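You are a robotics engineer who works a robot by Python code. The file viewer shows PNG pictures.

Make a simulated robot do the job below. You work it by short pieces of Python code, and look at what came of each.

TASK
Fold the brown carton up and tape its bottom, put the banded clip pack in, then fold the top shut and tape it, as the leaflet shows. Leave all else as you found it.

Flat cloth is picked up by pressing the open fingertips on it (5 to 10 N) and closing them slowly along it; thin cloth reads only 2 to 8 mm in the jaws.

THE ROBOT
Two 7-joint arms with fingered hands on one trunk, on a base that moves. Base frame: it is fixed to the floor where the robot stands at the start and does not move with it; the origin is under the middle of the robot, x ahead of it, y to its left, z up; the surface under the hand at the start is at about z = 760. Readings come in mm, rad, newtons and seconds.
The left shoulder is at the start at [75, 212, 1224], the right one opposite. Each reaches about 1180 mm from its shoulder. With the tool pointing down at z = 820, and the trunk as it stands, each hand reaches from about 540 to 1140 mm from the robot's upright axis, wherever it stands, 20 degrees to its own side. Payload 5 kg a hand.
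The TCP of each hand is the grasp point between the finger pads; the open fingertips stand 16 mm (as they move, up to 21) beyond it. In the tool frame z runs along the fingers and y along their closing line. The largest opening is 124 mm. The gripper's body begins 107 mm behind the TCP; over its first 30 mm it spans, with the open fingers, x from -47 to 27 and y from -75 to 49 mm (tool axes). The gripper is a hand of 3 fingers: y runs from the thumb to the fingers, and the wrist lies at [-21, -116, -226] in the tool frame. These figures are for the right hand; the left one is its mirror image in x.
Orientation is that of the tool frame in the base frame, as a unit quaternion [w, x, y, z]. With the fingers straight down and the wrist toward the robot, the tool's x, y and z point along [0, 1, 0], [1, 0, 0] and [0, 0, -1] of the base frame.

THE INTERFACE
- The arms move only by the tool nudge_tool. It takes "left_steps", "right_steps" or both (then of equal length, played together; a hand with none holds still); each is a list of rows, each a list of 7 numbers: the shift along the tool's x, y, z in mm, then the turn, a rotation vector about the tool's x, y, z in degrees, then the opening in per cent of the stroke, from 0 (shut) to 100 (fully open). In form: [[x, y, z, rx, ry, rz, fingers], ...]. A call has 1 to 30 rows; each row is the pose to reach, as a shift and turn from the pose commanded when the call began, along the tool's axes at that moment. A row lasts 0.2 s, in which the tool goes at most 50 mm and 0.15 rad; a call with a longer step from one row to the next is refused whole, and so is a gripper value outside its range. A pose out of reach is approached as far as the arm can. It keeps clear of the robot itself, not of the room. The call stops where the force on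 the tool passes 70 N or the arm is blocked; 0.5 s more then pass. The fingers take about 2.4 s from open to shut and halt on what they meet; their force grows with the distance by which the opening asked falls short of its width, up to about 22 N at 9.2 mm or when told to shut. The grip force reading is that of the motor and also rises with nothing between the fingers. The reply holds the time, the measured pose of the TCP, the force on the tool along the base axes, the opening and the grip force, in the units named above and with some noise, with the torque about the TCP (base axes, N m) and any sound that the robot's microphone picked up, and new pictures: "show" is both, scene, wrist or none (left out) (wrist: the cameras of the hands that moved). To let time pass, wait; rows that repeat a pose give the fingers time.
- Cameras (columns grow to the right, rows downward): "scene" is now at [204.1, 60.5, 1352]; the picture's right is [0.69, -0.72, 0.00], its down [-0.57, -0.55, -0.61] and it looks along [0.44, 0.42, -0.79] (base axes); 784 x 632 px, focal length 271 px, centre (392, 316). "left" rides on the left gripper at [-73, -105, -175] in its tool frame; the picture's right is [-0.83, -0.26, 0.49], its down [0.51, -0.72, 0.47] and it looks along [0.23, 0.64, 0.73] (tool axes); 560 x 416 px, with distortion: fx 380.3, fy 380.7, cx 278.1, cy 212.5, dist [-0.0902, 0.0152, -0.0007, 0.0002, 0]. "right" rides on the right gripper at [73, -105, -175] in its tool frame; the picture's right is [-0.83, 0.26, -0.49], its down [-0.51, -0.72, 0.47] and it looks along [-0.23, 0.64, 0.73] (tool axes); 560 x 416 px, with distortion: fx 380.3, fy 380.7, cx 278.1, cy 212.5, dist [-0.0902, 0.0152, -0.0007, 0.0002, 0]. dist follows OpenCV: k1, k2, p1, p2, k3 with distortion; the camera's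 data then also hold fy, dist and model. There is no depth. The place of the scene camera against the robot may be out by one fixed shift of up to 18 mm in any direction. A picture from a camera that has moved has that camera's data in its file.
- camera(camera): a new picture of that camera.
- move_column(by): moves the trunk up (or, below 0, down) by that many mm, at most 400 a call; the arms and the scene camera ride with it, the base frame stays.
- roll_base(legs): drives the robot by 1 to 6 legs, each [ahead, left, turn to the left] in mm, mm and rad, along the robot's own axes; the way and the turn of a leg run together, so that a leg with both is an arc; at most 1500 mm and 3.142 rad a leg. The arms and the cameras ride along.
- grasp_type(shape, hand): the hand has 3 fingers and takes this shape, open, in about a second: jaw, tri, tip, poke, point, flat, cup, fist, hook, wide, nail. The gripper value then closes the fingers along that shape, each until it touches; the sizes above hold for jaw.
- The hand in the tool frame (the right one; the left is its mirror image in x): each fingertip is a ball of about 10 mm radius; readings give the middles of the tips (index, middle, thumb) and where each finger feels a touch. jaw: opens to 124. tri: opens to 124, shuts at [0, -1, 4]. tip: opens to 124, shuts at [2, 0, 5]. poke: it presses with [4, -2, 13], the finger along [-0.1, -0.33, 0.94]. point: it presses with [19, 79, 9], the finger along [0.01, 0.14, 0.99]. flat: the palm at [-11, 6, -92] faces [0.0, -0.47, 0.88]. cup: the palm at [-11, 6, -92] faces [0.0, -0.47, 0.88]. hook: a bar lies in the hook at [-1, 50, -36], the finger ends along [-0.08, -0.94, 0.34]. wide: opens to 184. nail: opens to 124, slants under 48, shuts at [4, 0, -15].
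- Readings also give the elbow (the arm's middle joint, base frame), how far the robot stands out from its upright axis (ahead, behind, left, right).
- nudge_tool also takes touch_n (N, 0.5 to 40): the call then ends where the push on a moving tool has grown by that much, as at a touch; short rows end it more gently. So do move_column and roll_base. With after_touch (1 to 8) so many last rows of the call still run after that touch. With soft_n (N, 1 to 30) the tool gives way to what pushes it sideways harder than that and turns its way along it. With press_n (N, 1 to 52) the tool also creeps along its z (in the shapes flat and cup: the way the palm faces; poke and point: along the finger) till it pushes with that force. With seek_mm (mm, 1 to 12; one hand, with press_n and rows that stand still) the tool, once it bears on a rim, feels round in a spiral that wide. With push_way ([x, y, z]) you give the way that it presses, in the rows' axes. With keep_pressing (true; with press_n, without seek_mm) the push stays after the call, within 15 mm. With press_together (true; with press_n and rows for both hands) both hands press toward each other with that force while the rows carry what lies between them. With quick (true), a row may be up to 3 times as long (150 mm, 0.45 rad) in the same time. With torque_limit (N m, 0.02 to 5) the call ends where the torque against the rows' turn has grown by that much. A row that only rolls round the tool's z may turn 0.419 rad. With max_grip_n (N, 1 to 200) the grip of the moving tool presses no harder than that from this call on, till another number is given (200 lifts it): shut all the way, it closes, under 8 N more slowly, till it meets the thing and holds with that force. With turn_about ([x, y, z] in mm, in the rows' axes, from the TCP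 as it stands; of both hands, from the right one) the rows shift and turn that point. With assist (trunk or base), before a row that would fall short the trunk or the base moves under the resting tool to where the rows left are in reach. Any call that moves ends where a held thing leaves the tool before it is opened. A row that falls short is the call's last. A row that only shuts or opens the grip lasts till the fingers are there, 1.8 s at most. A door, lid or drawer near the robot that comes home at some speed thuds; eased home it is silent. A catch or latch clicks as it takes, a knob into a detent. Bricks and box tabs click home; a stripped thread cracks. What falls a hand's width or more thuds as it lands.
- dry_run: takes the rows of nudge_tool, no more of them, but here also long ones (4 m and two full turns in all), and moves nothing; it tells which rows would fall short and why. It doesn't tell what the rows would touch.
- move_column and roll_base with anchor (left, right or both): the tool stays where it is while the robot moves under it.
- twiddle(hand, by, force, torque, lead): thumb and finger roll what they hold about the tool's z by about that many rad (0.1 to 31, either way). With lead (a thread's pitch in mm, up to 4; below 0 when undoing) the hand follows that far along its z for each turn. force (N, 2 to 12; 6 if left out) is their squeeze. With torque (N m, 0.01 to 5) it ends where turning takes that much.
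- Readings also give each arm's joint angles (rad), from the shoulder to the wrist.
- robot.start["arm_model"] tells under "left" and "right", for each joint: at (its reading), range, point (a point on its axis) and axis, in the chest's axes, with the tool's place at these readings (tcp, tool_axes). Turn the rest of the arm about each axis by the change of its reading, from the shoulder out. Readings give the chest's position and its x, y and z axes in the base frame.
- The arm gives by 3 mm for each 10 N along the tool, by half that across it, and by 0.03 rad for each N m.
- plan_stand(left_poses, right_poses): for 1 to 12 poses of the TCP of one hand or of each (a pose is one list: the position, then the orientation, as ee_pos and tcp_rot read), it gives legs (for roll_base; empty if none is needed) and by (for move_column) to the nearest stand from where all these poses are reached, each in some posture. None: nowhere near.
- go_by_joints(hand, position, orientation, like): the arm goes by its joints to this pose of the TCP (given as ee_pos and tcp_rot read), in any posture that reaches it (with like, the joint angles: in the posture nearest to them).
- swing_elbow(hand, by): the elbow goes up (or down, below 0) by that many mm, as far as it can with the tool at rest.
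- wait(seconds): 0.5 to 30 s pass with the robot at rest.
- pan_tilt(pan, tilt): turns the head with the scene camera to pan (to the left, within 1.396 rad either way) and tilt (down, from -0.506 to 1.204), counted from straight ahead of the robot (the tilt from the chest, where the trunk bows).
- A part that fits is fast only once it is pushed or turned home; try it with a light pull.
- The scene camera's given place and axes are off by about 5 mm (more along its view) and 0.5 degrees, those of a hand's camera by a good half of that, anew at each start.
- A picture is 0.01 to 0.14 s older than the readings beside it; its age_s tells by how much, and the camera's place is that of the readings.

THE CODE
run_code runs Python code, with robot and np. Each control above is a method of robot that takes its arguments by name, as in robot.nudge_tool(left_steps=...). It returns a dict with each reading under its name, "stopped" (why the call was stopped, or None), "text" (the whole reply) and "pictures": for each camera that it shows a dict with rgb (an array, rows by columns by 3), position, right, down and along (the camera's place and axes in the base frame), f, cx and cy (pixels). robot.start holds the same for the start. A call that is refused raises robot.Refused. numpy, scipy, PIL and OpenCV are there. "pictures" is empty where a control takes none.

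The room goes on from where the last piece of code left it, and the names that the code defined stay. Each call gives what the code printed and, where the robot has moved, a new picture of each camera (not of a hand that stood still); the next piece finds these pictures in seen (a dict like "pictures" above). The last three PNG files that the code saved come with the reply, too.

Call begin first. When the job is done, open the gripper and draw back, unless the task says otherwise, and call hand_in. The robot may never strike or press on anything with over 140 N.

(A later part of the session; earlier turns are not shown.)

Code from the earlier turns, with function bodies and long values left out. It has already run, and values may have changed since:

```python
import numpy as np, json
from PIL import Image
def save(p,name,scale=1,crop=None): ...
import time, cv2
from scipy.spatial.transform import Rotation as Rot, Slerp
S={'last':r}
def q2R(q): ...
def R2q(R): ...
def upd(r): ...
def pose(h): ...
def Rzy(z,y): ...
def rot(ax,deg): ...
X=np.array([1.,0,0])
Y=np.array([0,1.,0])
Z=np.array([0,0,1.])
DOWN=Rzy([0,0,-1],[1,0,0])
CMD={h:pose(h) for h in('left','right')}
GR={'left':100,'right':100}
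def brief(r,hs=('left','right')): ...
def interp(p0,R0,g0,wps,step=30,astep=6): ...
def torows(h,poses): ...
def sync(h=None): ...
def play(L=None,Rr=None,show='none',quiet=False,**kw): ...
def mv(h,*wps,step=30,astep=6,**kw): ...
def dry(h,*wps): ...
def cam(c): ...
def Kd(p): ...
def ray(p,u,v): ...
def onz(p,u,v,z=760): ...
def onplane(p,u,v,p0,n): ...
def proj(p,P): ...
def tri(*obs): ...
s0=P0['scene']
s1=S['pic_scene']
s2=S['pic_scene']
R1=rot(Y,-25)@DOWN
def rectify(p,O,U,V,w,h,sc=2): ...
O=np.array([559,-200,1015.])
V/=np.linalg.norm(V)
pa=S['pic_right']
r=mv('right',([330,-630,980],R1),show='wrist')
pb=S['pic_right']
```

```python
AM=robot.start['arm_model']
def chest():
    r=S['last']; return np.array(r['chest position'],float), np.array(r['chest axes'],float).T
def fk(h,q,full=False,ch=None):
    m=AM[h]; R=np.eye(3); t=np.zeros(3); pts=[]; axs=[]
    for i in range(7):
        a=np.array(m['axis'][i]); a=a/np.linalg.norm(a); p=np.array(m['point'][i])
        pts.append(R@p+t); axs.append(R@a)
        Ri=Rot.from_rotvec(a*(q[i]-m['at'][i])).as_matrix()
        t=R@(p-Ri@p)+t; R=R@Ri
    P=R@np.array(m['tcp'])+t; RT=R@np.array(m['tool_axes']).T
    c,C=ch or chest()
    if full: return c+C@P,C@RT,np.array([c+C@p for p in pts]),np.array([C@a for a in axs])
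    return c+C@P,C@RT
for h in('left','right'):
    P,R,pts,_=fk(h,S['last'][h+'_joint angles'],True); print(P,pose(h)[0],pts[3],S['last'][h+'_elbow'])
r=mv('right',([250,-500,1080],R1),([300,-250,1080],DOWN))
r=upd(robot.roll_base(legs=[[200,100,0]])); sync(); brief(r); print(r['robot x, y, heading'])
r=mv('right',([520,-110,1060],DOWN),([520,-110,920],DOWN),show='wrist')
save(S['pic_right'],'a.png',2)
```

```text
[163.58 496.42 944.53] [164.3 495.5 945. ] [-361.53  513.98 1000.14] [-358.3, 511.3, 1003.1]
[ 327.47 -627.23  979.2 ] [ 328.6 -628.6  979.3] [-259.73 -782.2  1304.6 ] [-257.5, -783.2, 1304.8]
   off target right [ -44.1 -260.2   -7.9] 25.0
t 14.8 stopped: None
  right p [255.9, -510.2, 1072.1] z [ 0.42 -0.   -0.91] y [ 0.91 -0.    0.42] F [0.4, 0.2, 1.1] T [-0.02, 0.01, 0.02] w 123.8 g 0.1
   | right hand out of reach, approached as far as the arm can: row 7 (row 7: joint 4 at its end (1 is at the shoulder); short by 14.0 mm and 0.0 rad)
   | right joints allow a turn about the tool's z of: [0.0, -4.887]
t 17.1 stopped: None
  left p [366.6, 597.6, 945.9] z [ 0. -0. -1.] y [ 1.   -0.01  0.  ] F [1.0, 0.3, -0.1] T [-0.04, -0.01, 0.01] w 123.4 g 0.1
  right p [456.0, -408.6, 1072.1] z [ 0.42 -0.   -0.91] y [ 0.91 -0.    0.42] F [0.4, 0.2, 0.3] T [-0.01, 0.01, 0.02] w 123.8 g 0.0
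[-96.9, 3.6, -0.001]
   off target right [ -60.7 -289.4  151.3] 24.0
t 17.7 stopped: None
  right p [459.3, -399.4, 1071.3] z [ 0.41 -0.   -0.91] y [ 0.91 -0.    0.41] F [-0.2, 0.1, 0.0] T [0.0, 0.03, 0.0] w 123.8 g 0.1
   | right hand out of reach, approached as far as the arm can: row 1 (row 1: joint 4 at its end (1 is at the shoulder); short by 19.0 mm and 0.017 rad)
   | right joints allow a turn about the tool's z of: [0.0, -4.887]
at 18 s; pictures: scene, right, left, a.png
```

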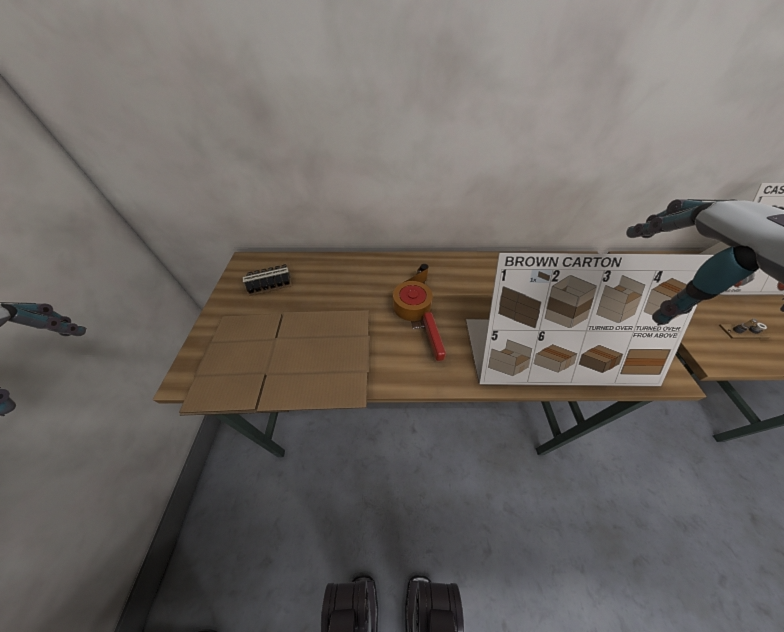

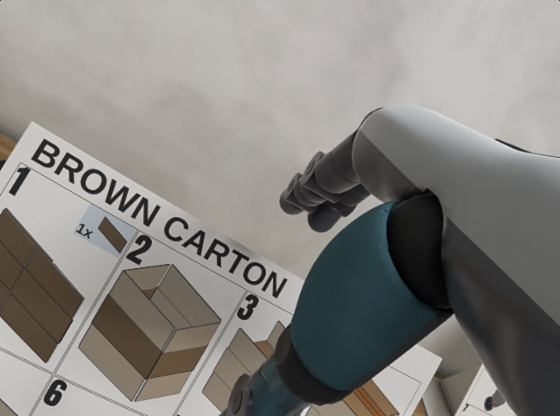

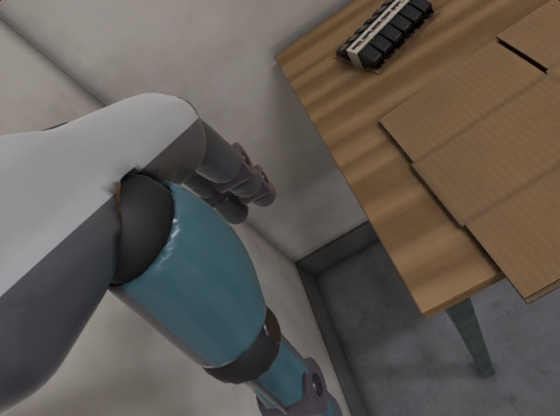

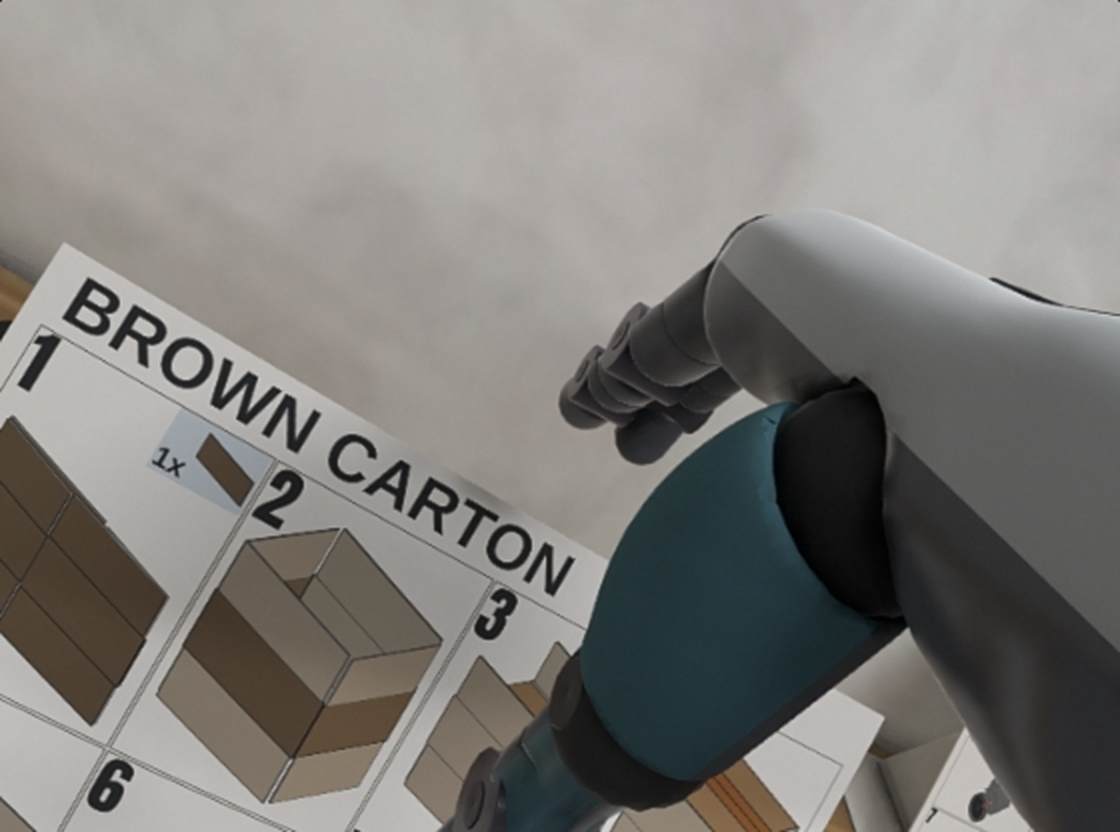

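```python
class Short(Exception): pass
def play(L=None,Rr=None,show='none',quiet=False,ok=False,**kw):
    seqs={h:s for h,s in(('left',L),('right',Rr)) if s}
    n=max(len(s) for s in seqs.values())
    for h in seqs: seqs[h]=list(seqs[h])+[seqs[h][-1]]*(n-len(seqs[h]))
    bad=False
    for i in range(0,n,30):
        a={h+'_steps':torows(h,s[i:i+30]) for h,s in seqs.items()}
        if show!='none' and i+30>=n: a['show']=show
        r=upd(robot.nudge_tool(**a,**kw))
        for h,s in seqs.items():
            e=s[i:i+30][-1]; GR[h]=e[2]
            pm,Rm=pose(h)
            err=np.linalg.norm(pm-e[0]); ae=np.degrees(Rot.from_matrix(Rm.T@e[1]).magnitude())
            F=np.linalg.norm(r[h+'_contact_force'])
            if r['stopped'] or 'press_n' in kw or 'soft_n' in kw or err>15 or ae>6 or F<1.6 and (err>2.5 or ae>1.2):
                CMD[h]=(pm,Rm)
                if (err>4 or ae>2) and not quiet: print('   off target',h,pm-e[0],round(ae,1))
                if (err>15 or ae>6) and not('press_n' in kw or 'soft_n' in kw): bad=True
            else: CMD[h]=(e[0].copy(),e[1].copy())
        if r['stopped'] or bad: break
    if not quiet or r['stopped'] or bad: brief(r,list(seqs))
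    if (bad or r['stopped']) and not ok and 'touch_n' not in kw: raise Short(str(r['stopped']))
    return r
def brief(r,hs=('left','right')):
    print('t',r['time'],'stopped:',r['stopped'])
    for h in hs:
        R=q2R(r[h+'_tcp_rot'])
        print(' ',h,'p',r[h+'_ee_pos'],'z',R[:,2],'y',R[:,1],'F',r[h+'_contact_force'],'T',r[h+'_wrist_torque'],'w',r[h+'_width'],'g',r[h+'_grip_force'],'el',r[h+'_elbow'])
    known=('time','left_ee_pos','left_tcp','left_contact','left_wrist','left_width','left_grip','left_shape','left_fingertips','left_joint','left_elbow','right_ee_pos','right_tcp','right_contact','right_wrist','right_width','right_grip','right_shape','right_fingertips','right_joint','right_elbow','trunk travel','robot x','stands out','chest ','head pan','left joints allow','right joints allow')
    for l in r['text'].split('\n'):
        if not l.startswith(known): print('   |',l)
r=mv('right',([580,-380,1100],DOWN),([580,-110,1090],DOWN),([540,-110,920],DOWN),show='wrist')
save(S['pic_right'],'a.png',2); g1=S['pic_right']
```

```text
t 22.7 stopped: None
  right p [539.8, -108.1, 920.9] z [-0.  0. -1.] y [ 1.  0. -0.] F [0.0, 0.7, -0.4] T [0.0, 0.0, -0.02] w 123.8 g 0.0 el [273.1, -530.1, 1030.6]
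at 23 s; pictures: scene, right, a.png
```

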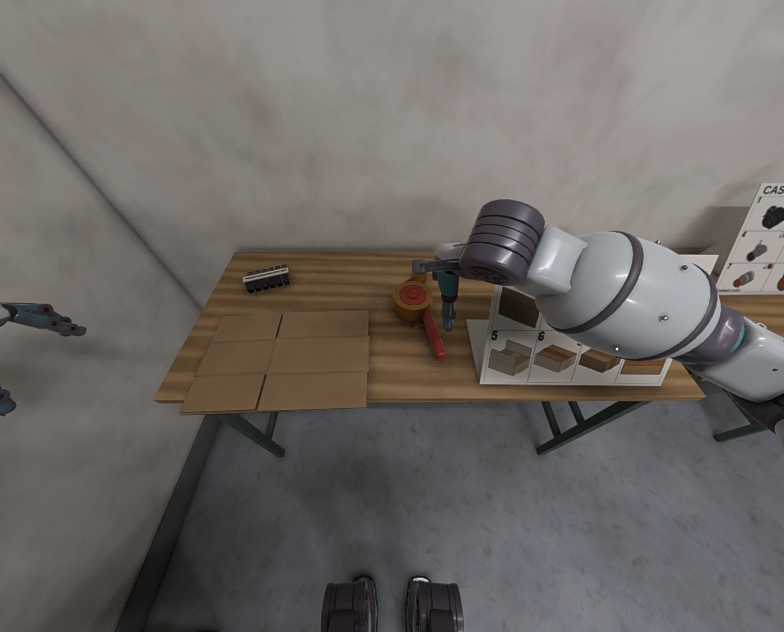

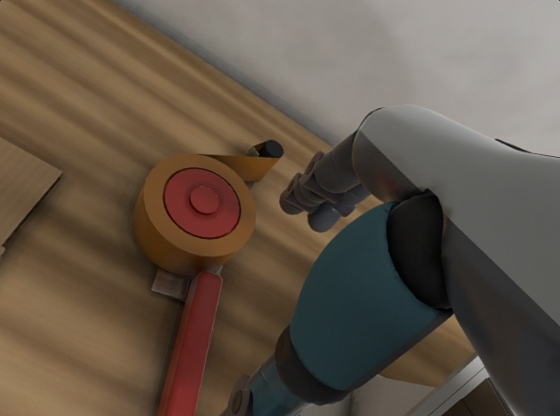

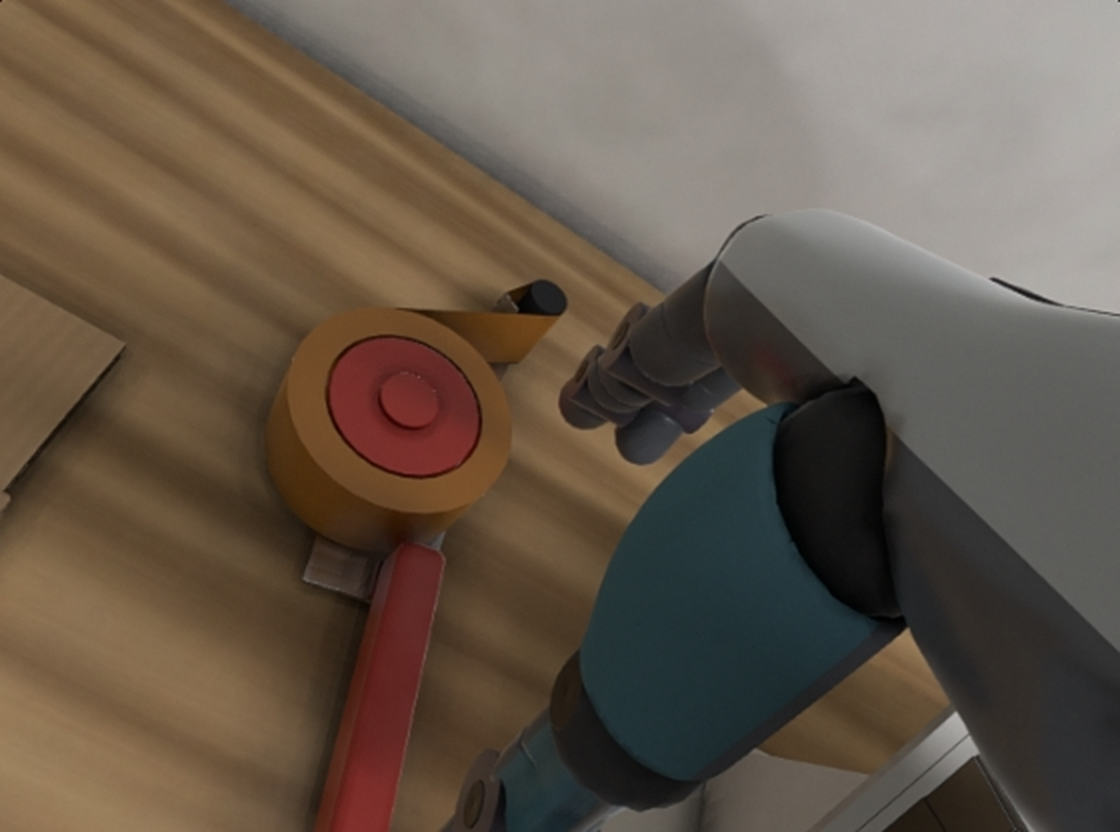

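```python
r=mv('right',([580,-110,1090],DOWN),([600,-380,1130],DOWN))
R2=rot(Y,25)@DOWN
r=dry('left',([520,300,1000],DOWN),([640,50,1000],R2),([660,10,900],R2)); print(r.keys())
r=mv('left',([520,300,1000],DOWN),([640,50,1000],R2),([680,10,900],R2),show='wrist')
save(S['pic_left'],'a.png',2); g2=S['pic_left']
```

```text
t 26.3 stopped: None
  right p [598.4, -379.4, 1130.3] z [-0.    0.01 -1.  ] y [1.   0.01 0.  ] F [0.2, 0.1, -0.8] T [0.01, -0.01, 0.02] w 123.8 g 0.0 el [171.9, -640.3, 1156.4]
every row is in reach
left fingertips at the last pose, as now bent (base frame): [[723.0, 1.0, 864.0], [723.0, 26.0, 863.0], [595.0, 10.0, 926.0]]
dict_keys(['stopped', 'text', 'every row is in reach', 'left fingertips at the last pose, as now bent (base frame)', 'pictures'])
t 32.5 stopped: None
  left p [680.6, 10.6, 896.1] z [-0.42 -0.   -0.91] y [ 0.91 -0.   -0.42] F [-0.2, -0.4, 0.2] T [0.01, -0.04, 0.02] w 124.0 g 0.0 el [405.4, 375.5, 1073.9]
at 32 s; pictures: scene, right, left, a.png
```

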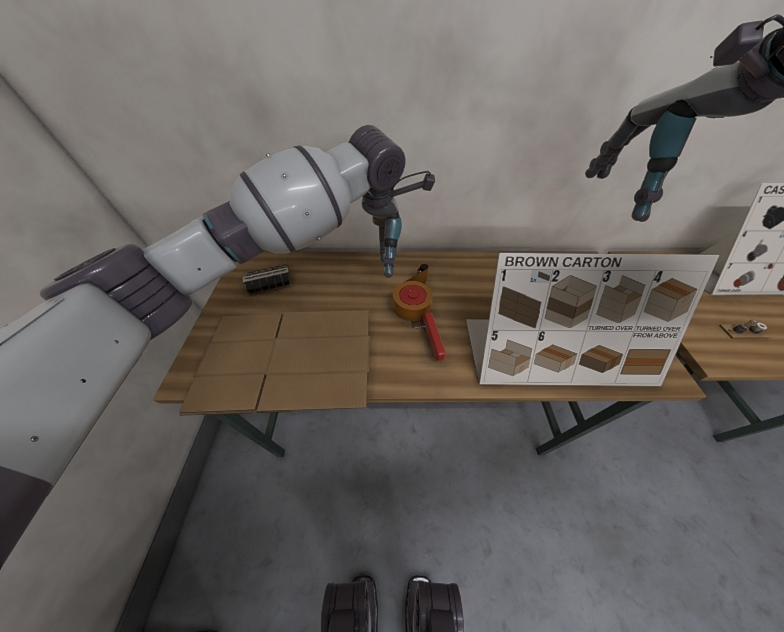

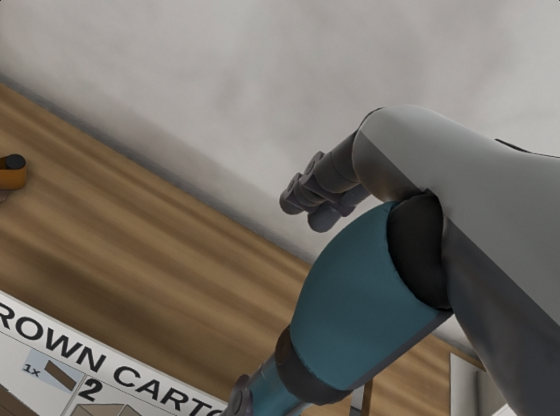

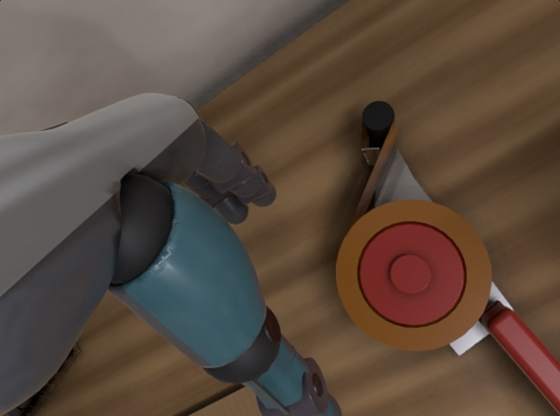

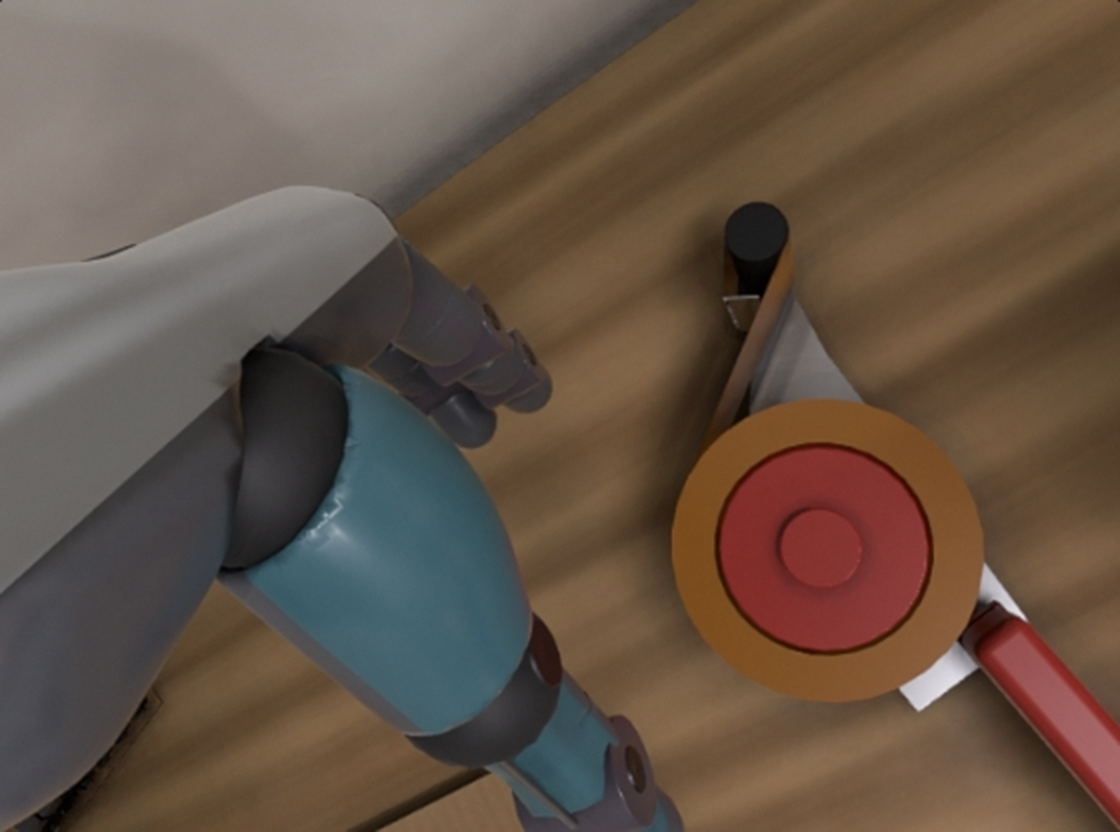

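```python
R3=rot(Y,35)@DOWN
r=mv('left',([725,25,845],R3),show='wrist',quiet=True); g3=S['pic_left']
save(g3,'a.png',4,crop=(280,80,560,380))
R4=rot(Z,-50)@rot(Y,5)@DOWN
r=mv('left',([725,40,880],R2),([760,70,850],R4),show='wrist'); g4=S['pic_left']
save(g4,'b.png',2)
```

```text
t 36.2 stopped: None
  left p [758.9, 70.3, 850.8] z [-0.05  0.07 -1.  ] y [ 0.64 -0.76 -0.09] F [0.0, -0.4, 0.0] T [0.0, 0.03, -0.02] w 124.0 g 0.0 el [368.3, 430.5, 1047.1]
at 36 s; pictures: scene, left, a.png, b.png
```

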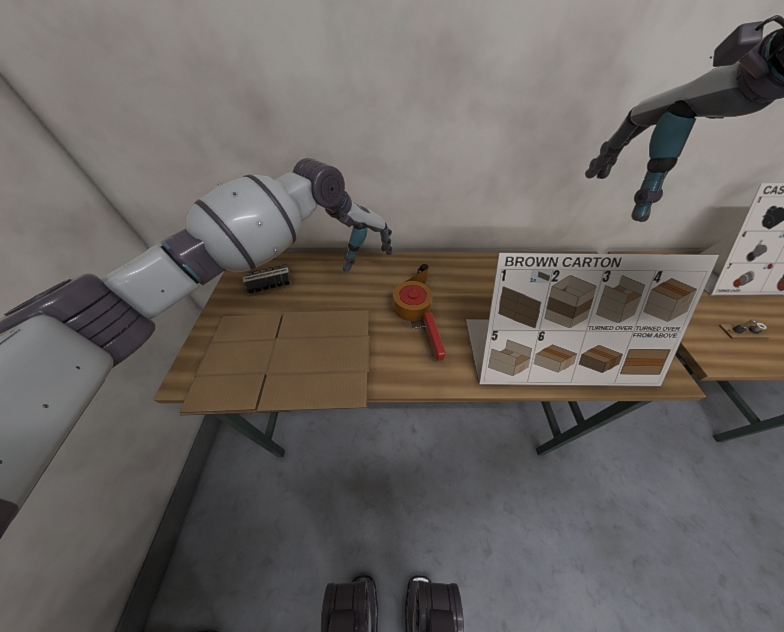

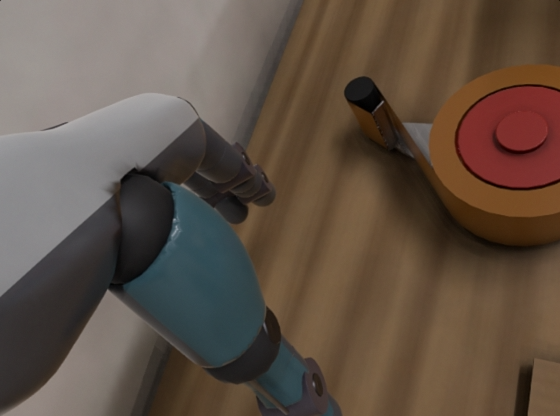

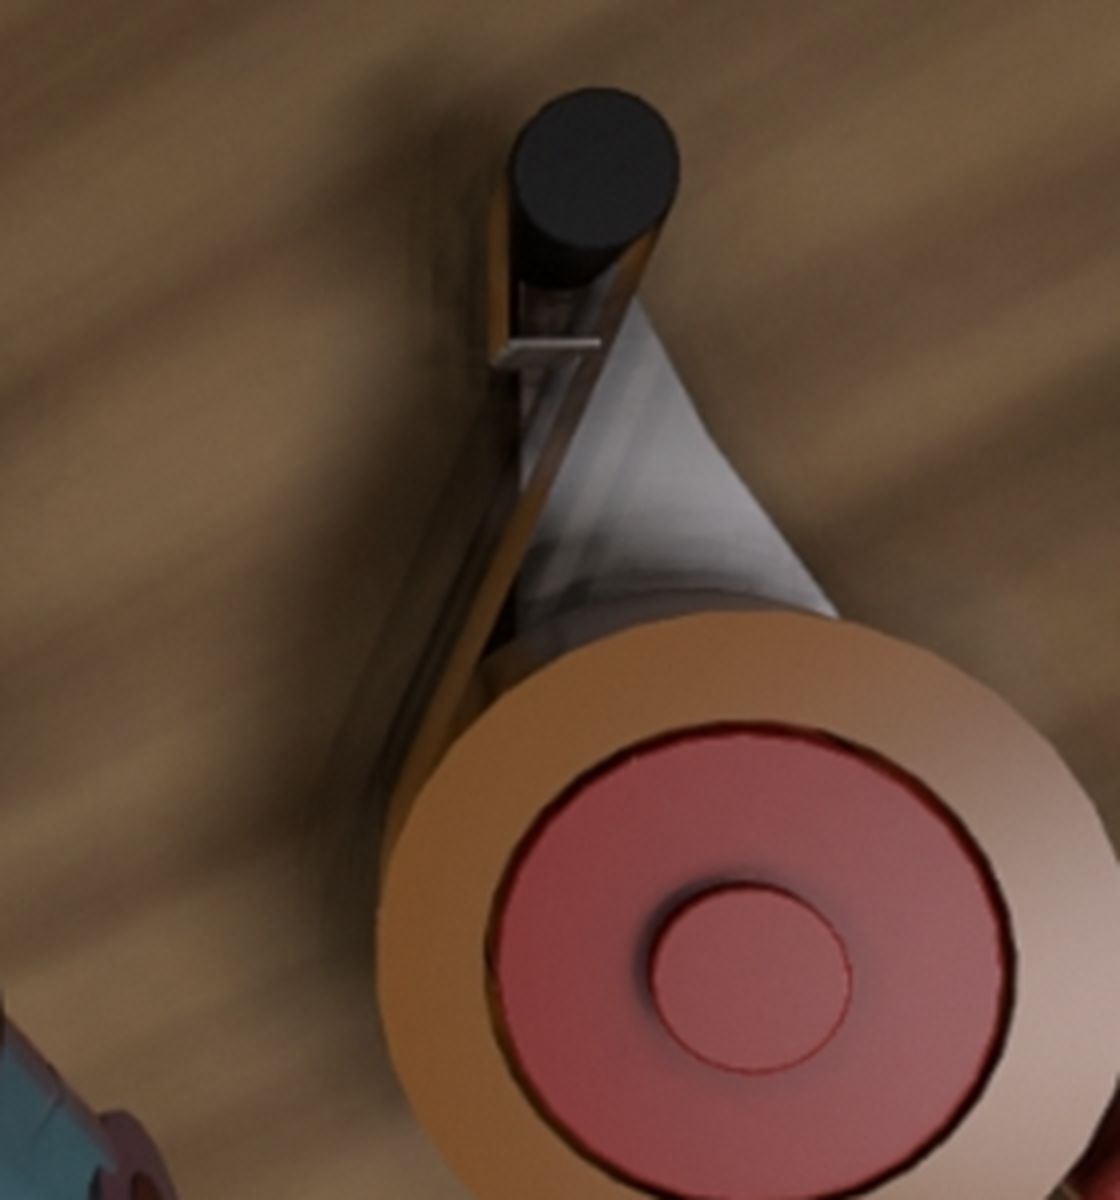

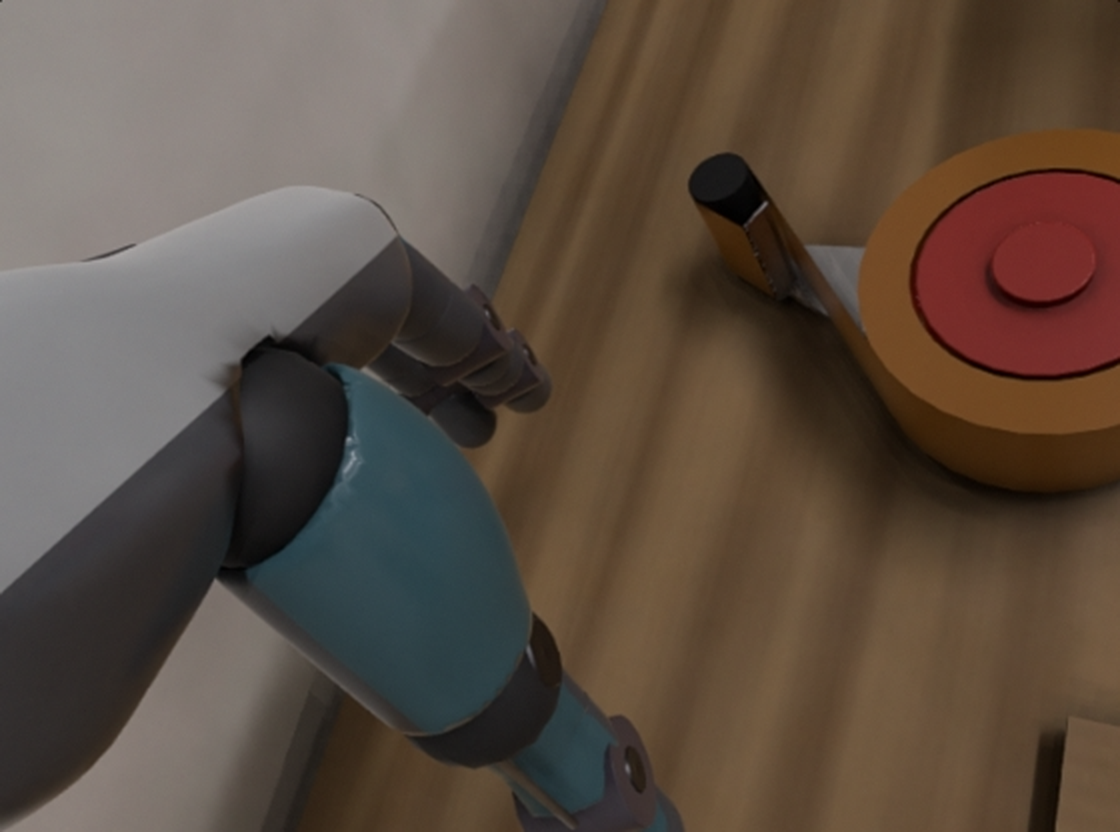

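```python
print('roller',tri((g2,378,116.5),(g3,428.75,122),(g4,360,89.5),(g1,272,149)))
print('hub',tri((g2,410.5,273.5),(g3,467.5,324.5),(g4,521.5,131),(g1,204.5,199.5)))
print('blade tip',tri((g2,361.5,148.5),(g3,407.5,165.7),(g4,372,112.5)))
print('blade root',tri((g2,380,148.5),(g3,430,165.7),(g4,383.5,101)))
def top(p,z,x0,x1,y0,y1,sc=3,grid=20):
    im=rectify(p,[x1,y1,z],-Y,-X,y1-y0,x1-x0,sc).copy()
    for x in range(int(np.ceil(x0/grid)*grid),x1,grid):
        v=int((x1-x)*sc); cv2.line(im,(0,v),(12,v),(255,255,0),1); cv2.putText(im,str(x),(14,v+4),0,0.4,(255,255,0),1)
    for y in range(int(np.ceil(y0/grid)*grid),y1,grid):
        u=int((y1-y)*sc); cv2.line(im,(u,0),(u,12),(255,255,0),1); cv2.putText(im,str(y),(u-12,24),0,0.4,(255,255,0),1)
    for x in range(int(np.ceil(x0/grid)*grid),x1,grid):
        for y in range(int(np.ceil(y0/grid)*grid),y1,grid): cv2.circle(im,(int((y1-y)*sc),int((x1-x)*sc)),1,(0,255,255),-1)
    return im
r=mv('left',([725,40,900],R2),([540,-10,900],R2),show='wrist'); g5=S['pic_left']
Image.fromarray(np.hstack([top(g2,814,440,780,-160,40),top(g5,800,440,780,-160,40)])).save('a.png')
```

```text
roller (array([765.66, -96.26, 809.23]), [1.8, 1.7, 3.7, 6.1])
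hub (array([651.07, -55.88, 811.58]), [1.9, 0.7, 3.5, 4.5])
blade tip (array([749.82, -73.38, 815.21]), [0.9, 0.8, 1.6])
blade root (array([743.24, -84.64, 813.57]), [0.2, 0.7, 0.9])
t 39.8 stopped: None
  left p [540.7, -12.5, 900.5] z [-0.42  0.   -0.91] y [ 0.91  0.   -0.42] F [-1.1, 0.1, 0.8] T [0.0, 0.04, -0.01] w 124.0 g 0.0 el [377.5, 414.4, 1048.6]
at 40 s; pictures: scene, left, a.png
```

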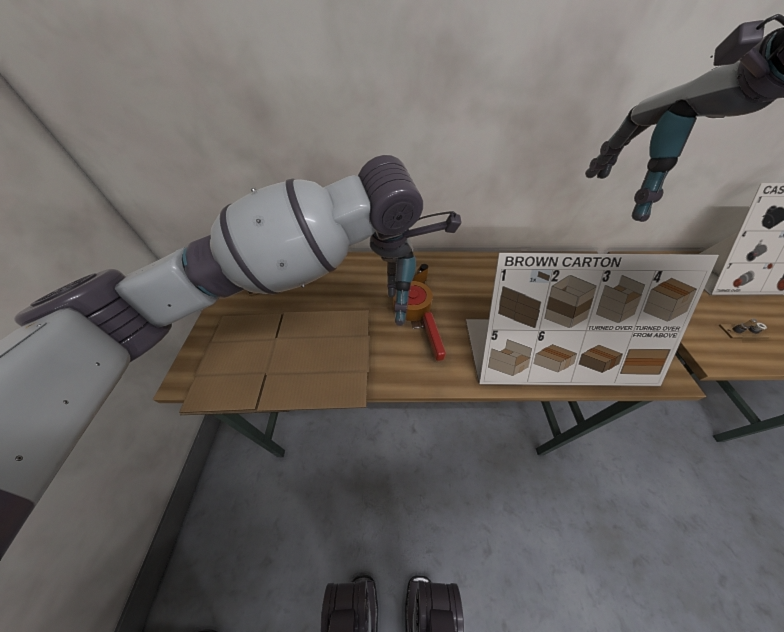

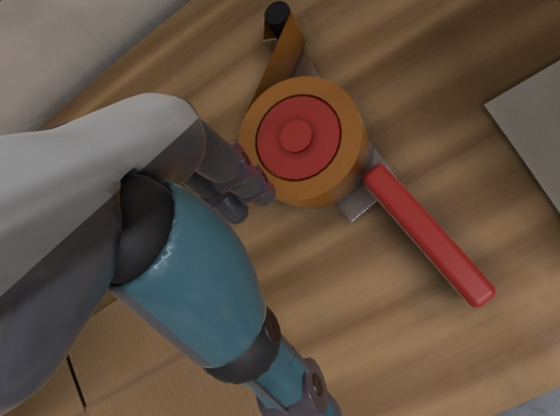

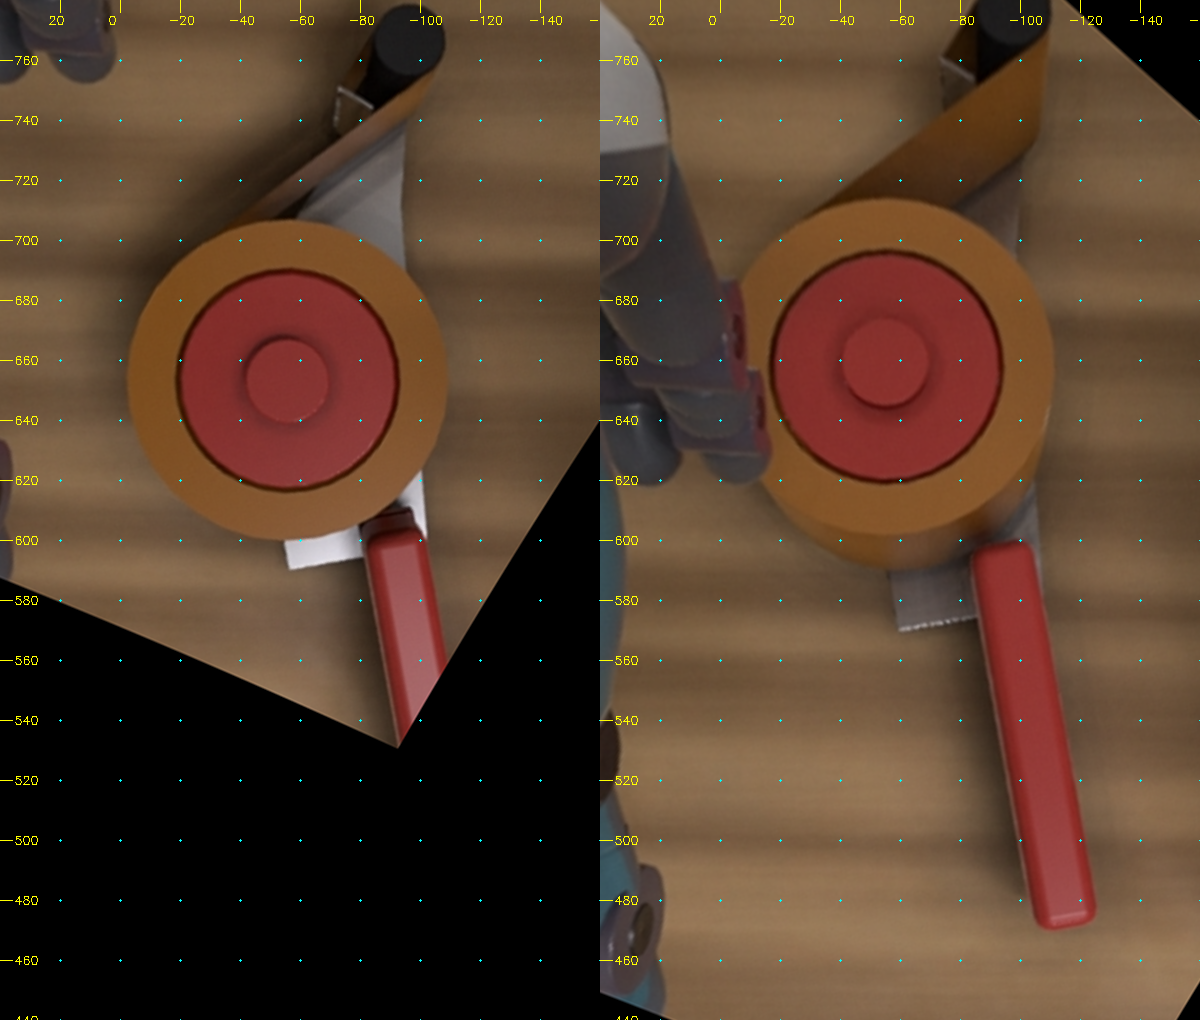

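```python
r=mv('left',([560,150,980],R2),([520,330,1000],R2),show='wrist',quiet=True); c1=S['pic_left']
r=mv('left',([740,440,900],R2),show='wrist',quiet=True); c2=S['pic_left']
Image.fromarray(top(c1,768,320,640,30,490,2)).save('a.png')
save(c2,'b.png',2)
r=mv('left',([560,400,960],DOWN),show='wrist'); c3=S['pic_left']
```

```text
t 47.4 stopped: None
  left p [561.7, 397.9, 958.9] z [ 0. -0. -1.] y [ 1.  0. -0.] F [0.7, -1.1, -0.2] T [-0.03, 0.03, -0.01] w 124.0 g 0.1 el [85.7, 680.1, 1169.0]
at 47 s; pictures: scene, left, a.png, b.png
```

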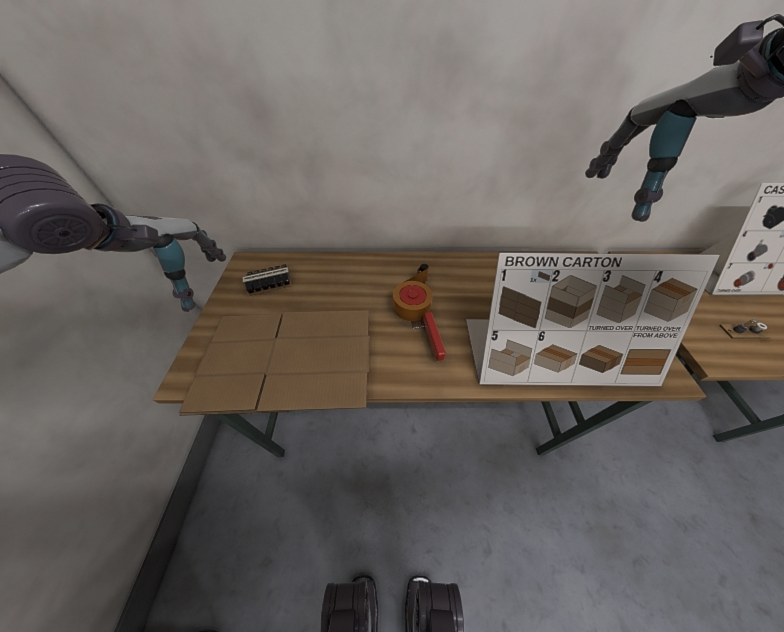

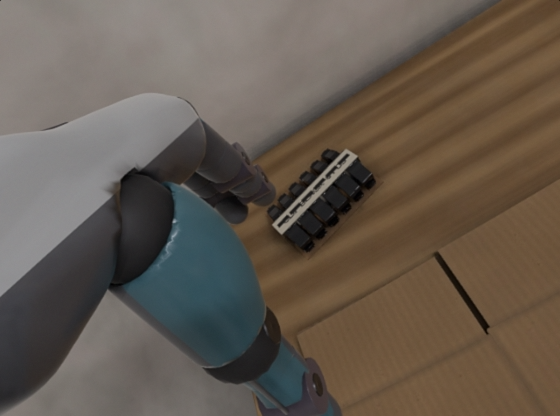

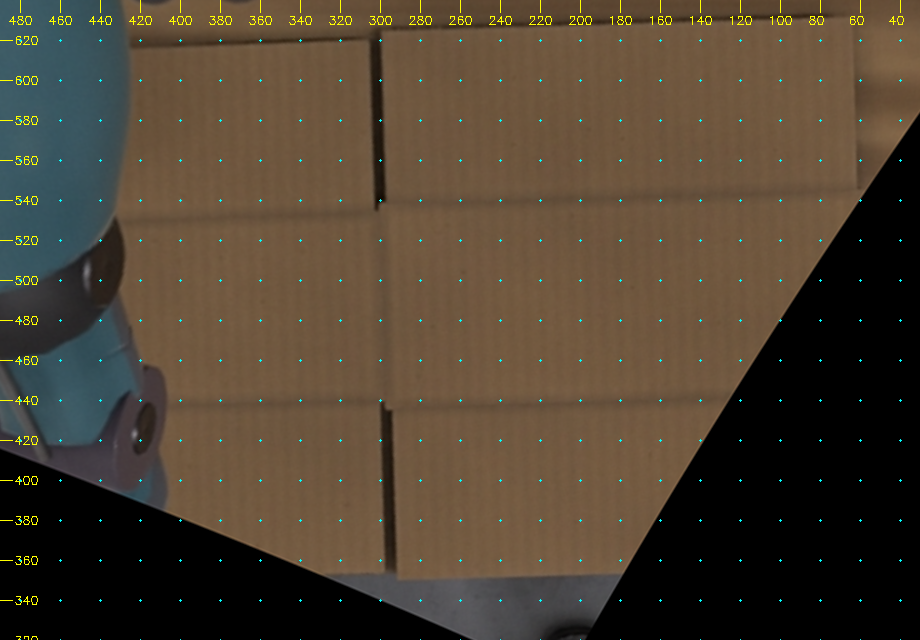

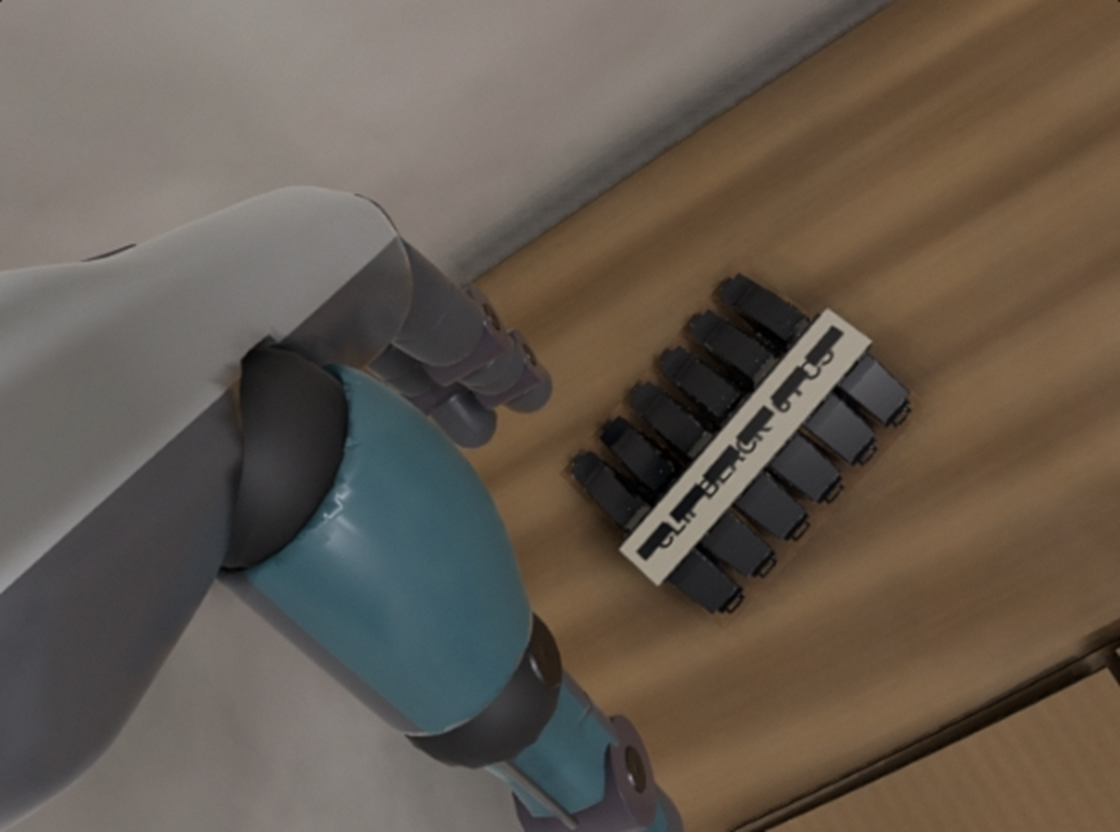

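```python
def base(*legs,**kw):
    r=upd(robot.roll_base(legs=[list(map(float,l)) for l in legs],**kw)); sync(); print('base',r['robot x, y, heading'],r['stopped']); return r
def goto(x,y,th=0,**kw):
    x0,y0,t0=S['last']['robot x, y, heading']; d=np.array([x-x0,y-y0]); c,s=np.cos(t0),np.sin(t0)
    return base([c*d[0]+s*d[1],-s*d[0]+c*d[1],th-t0],**kw)
r=mv('left',([560,330,960],DOWN),quiet=True)
goto(-330,0)
R5=rot(Y,-55)@DOWN
dry('left',([290,330,900],R5),([280,330,780],R5))
r=mv('left',([290,330,900],R5),([280,330,780],R5),show='wrist'); c4=S['pic_left']
save(c4,'a.png',2)
Image.fromarray(rectify(c4,[350,480,800],-Y,-Z,440,70,3)).save('b.png')
```

```text
base [-336.8, 0.9, -0.005] None
every row is in reach
left fingertips at the last pose, as now bent (base frame): [[323.0, 321.0, 836.0], [325.0, 346.0, 836.0], [240.0, 331.0, 720.0]]
t 54.2 stopped: None
  left p [278.9, 331.7, 779.7] z [ 0.82  0.   -0.57] y [ 0.57 -0.    0.82] F [0.7, 0.6, 0.7] T [-0.04, -0.01, 0.0] w 124.1 g 0.1 el [-197.8, 653.7, 1047.0]
at 54 s; pictures: scene, right, left, a.png, b.png
```

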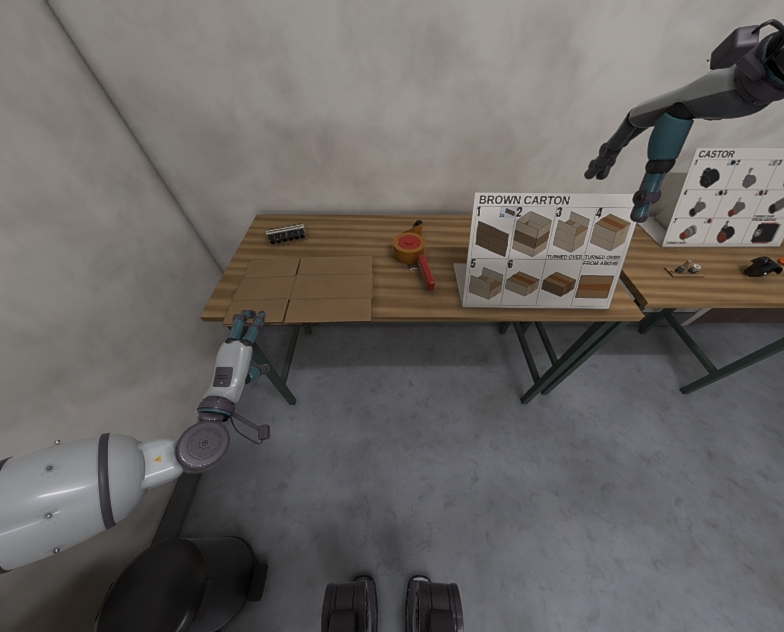

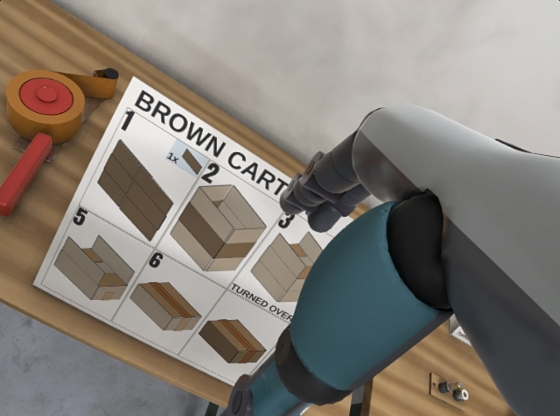

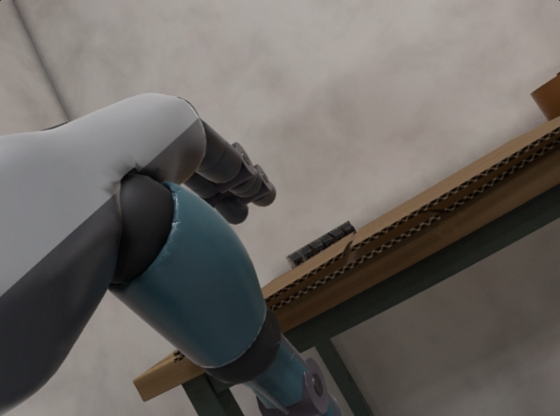

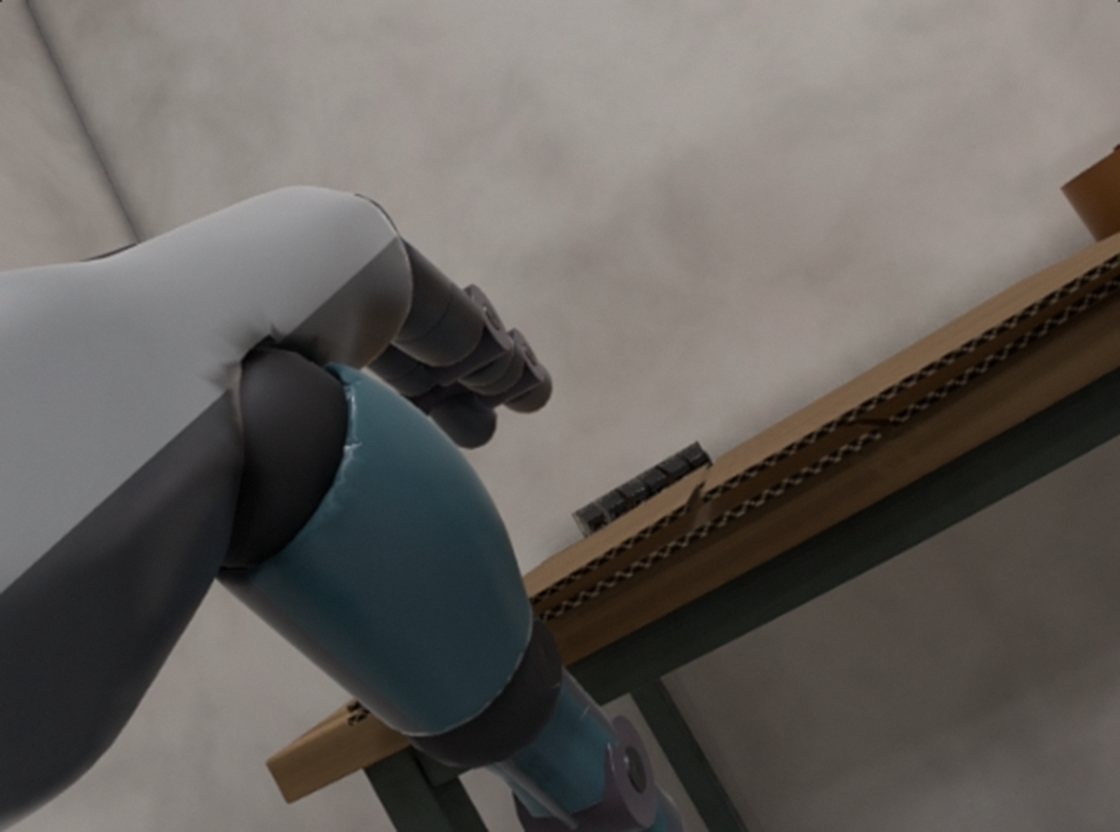

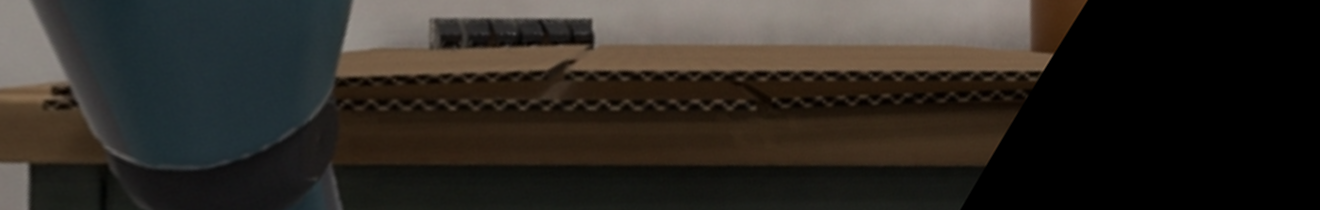

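```python
print('front edge pt', tri((c4,354,247.5),(c1,*proj(c1,[350.5,291.5,768])[0])))
r=mv('left',([260,330,900],R5),([420,330,900],DOWN),([488,330,830],DOWN,30),quiet=True)
r=mv('left',([488,330,775],DOWN),step=5,touch_n=3)
print(r['left_fingertips'], r['stands out'])
```

```text
front edge pt (array([352.89, 290.31, 774.81]), [0.7, 0.7])
   off target left [ 1.9 -0.1 14.6] 0.2
t 61.2 stopped: stopped in row 11 (left hand): the force on the tool changed by as much as was asked; the commanded pose now lies on the row's line, as far along as the tool got
  left p [489.9, 329.9, 789.6] z [ 0.  0. -1.] y [1. 0. 0.] F [0.0, -1.3, 0.4] T [-0.02, -0.04, -0.03] w 37.8 g 0.1 el [-5.9, 578.2, 1050.1]
   | left_touch: [[-12.9, 28.7, 16.1], -, -]
   | stopped in row 11 (left hand): the force on the tool changed by as much as was asked; the commanded pose now lies on the row's line, as far along as the tool got
[[-8.3, 28.0, 4.8], [15.6, 28.9, 3.6], [0.7, -30.1, 3.0]] [901.0, 263.0, 670.0, 738.0]
at 61 s; pictures: scene, left
```

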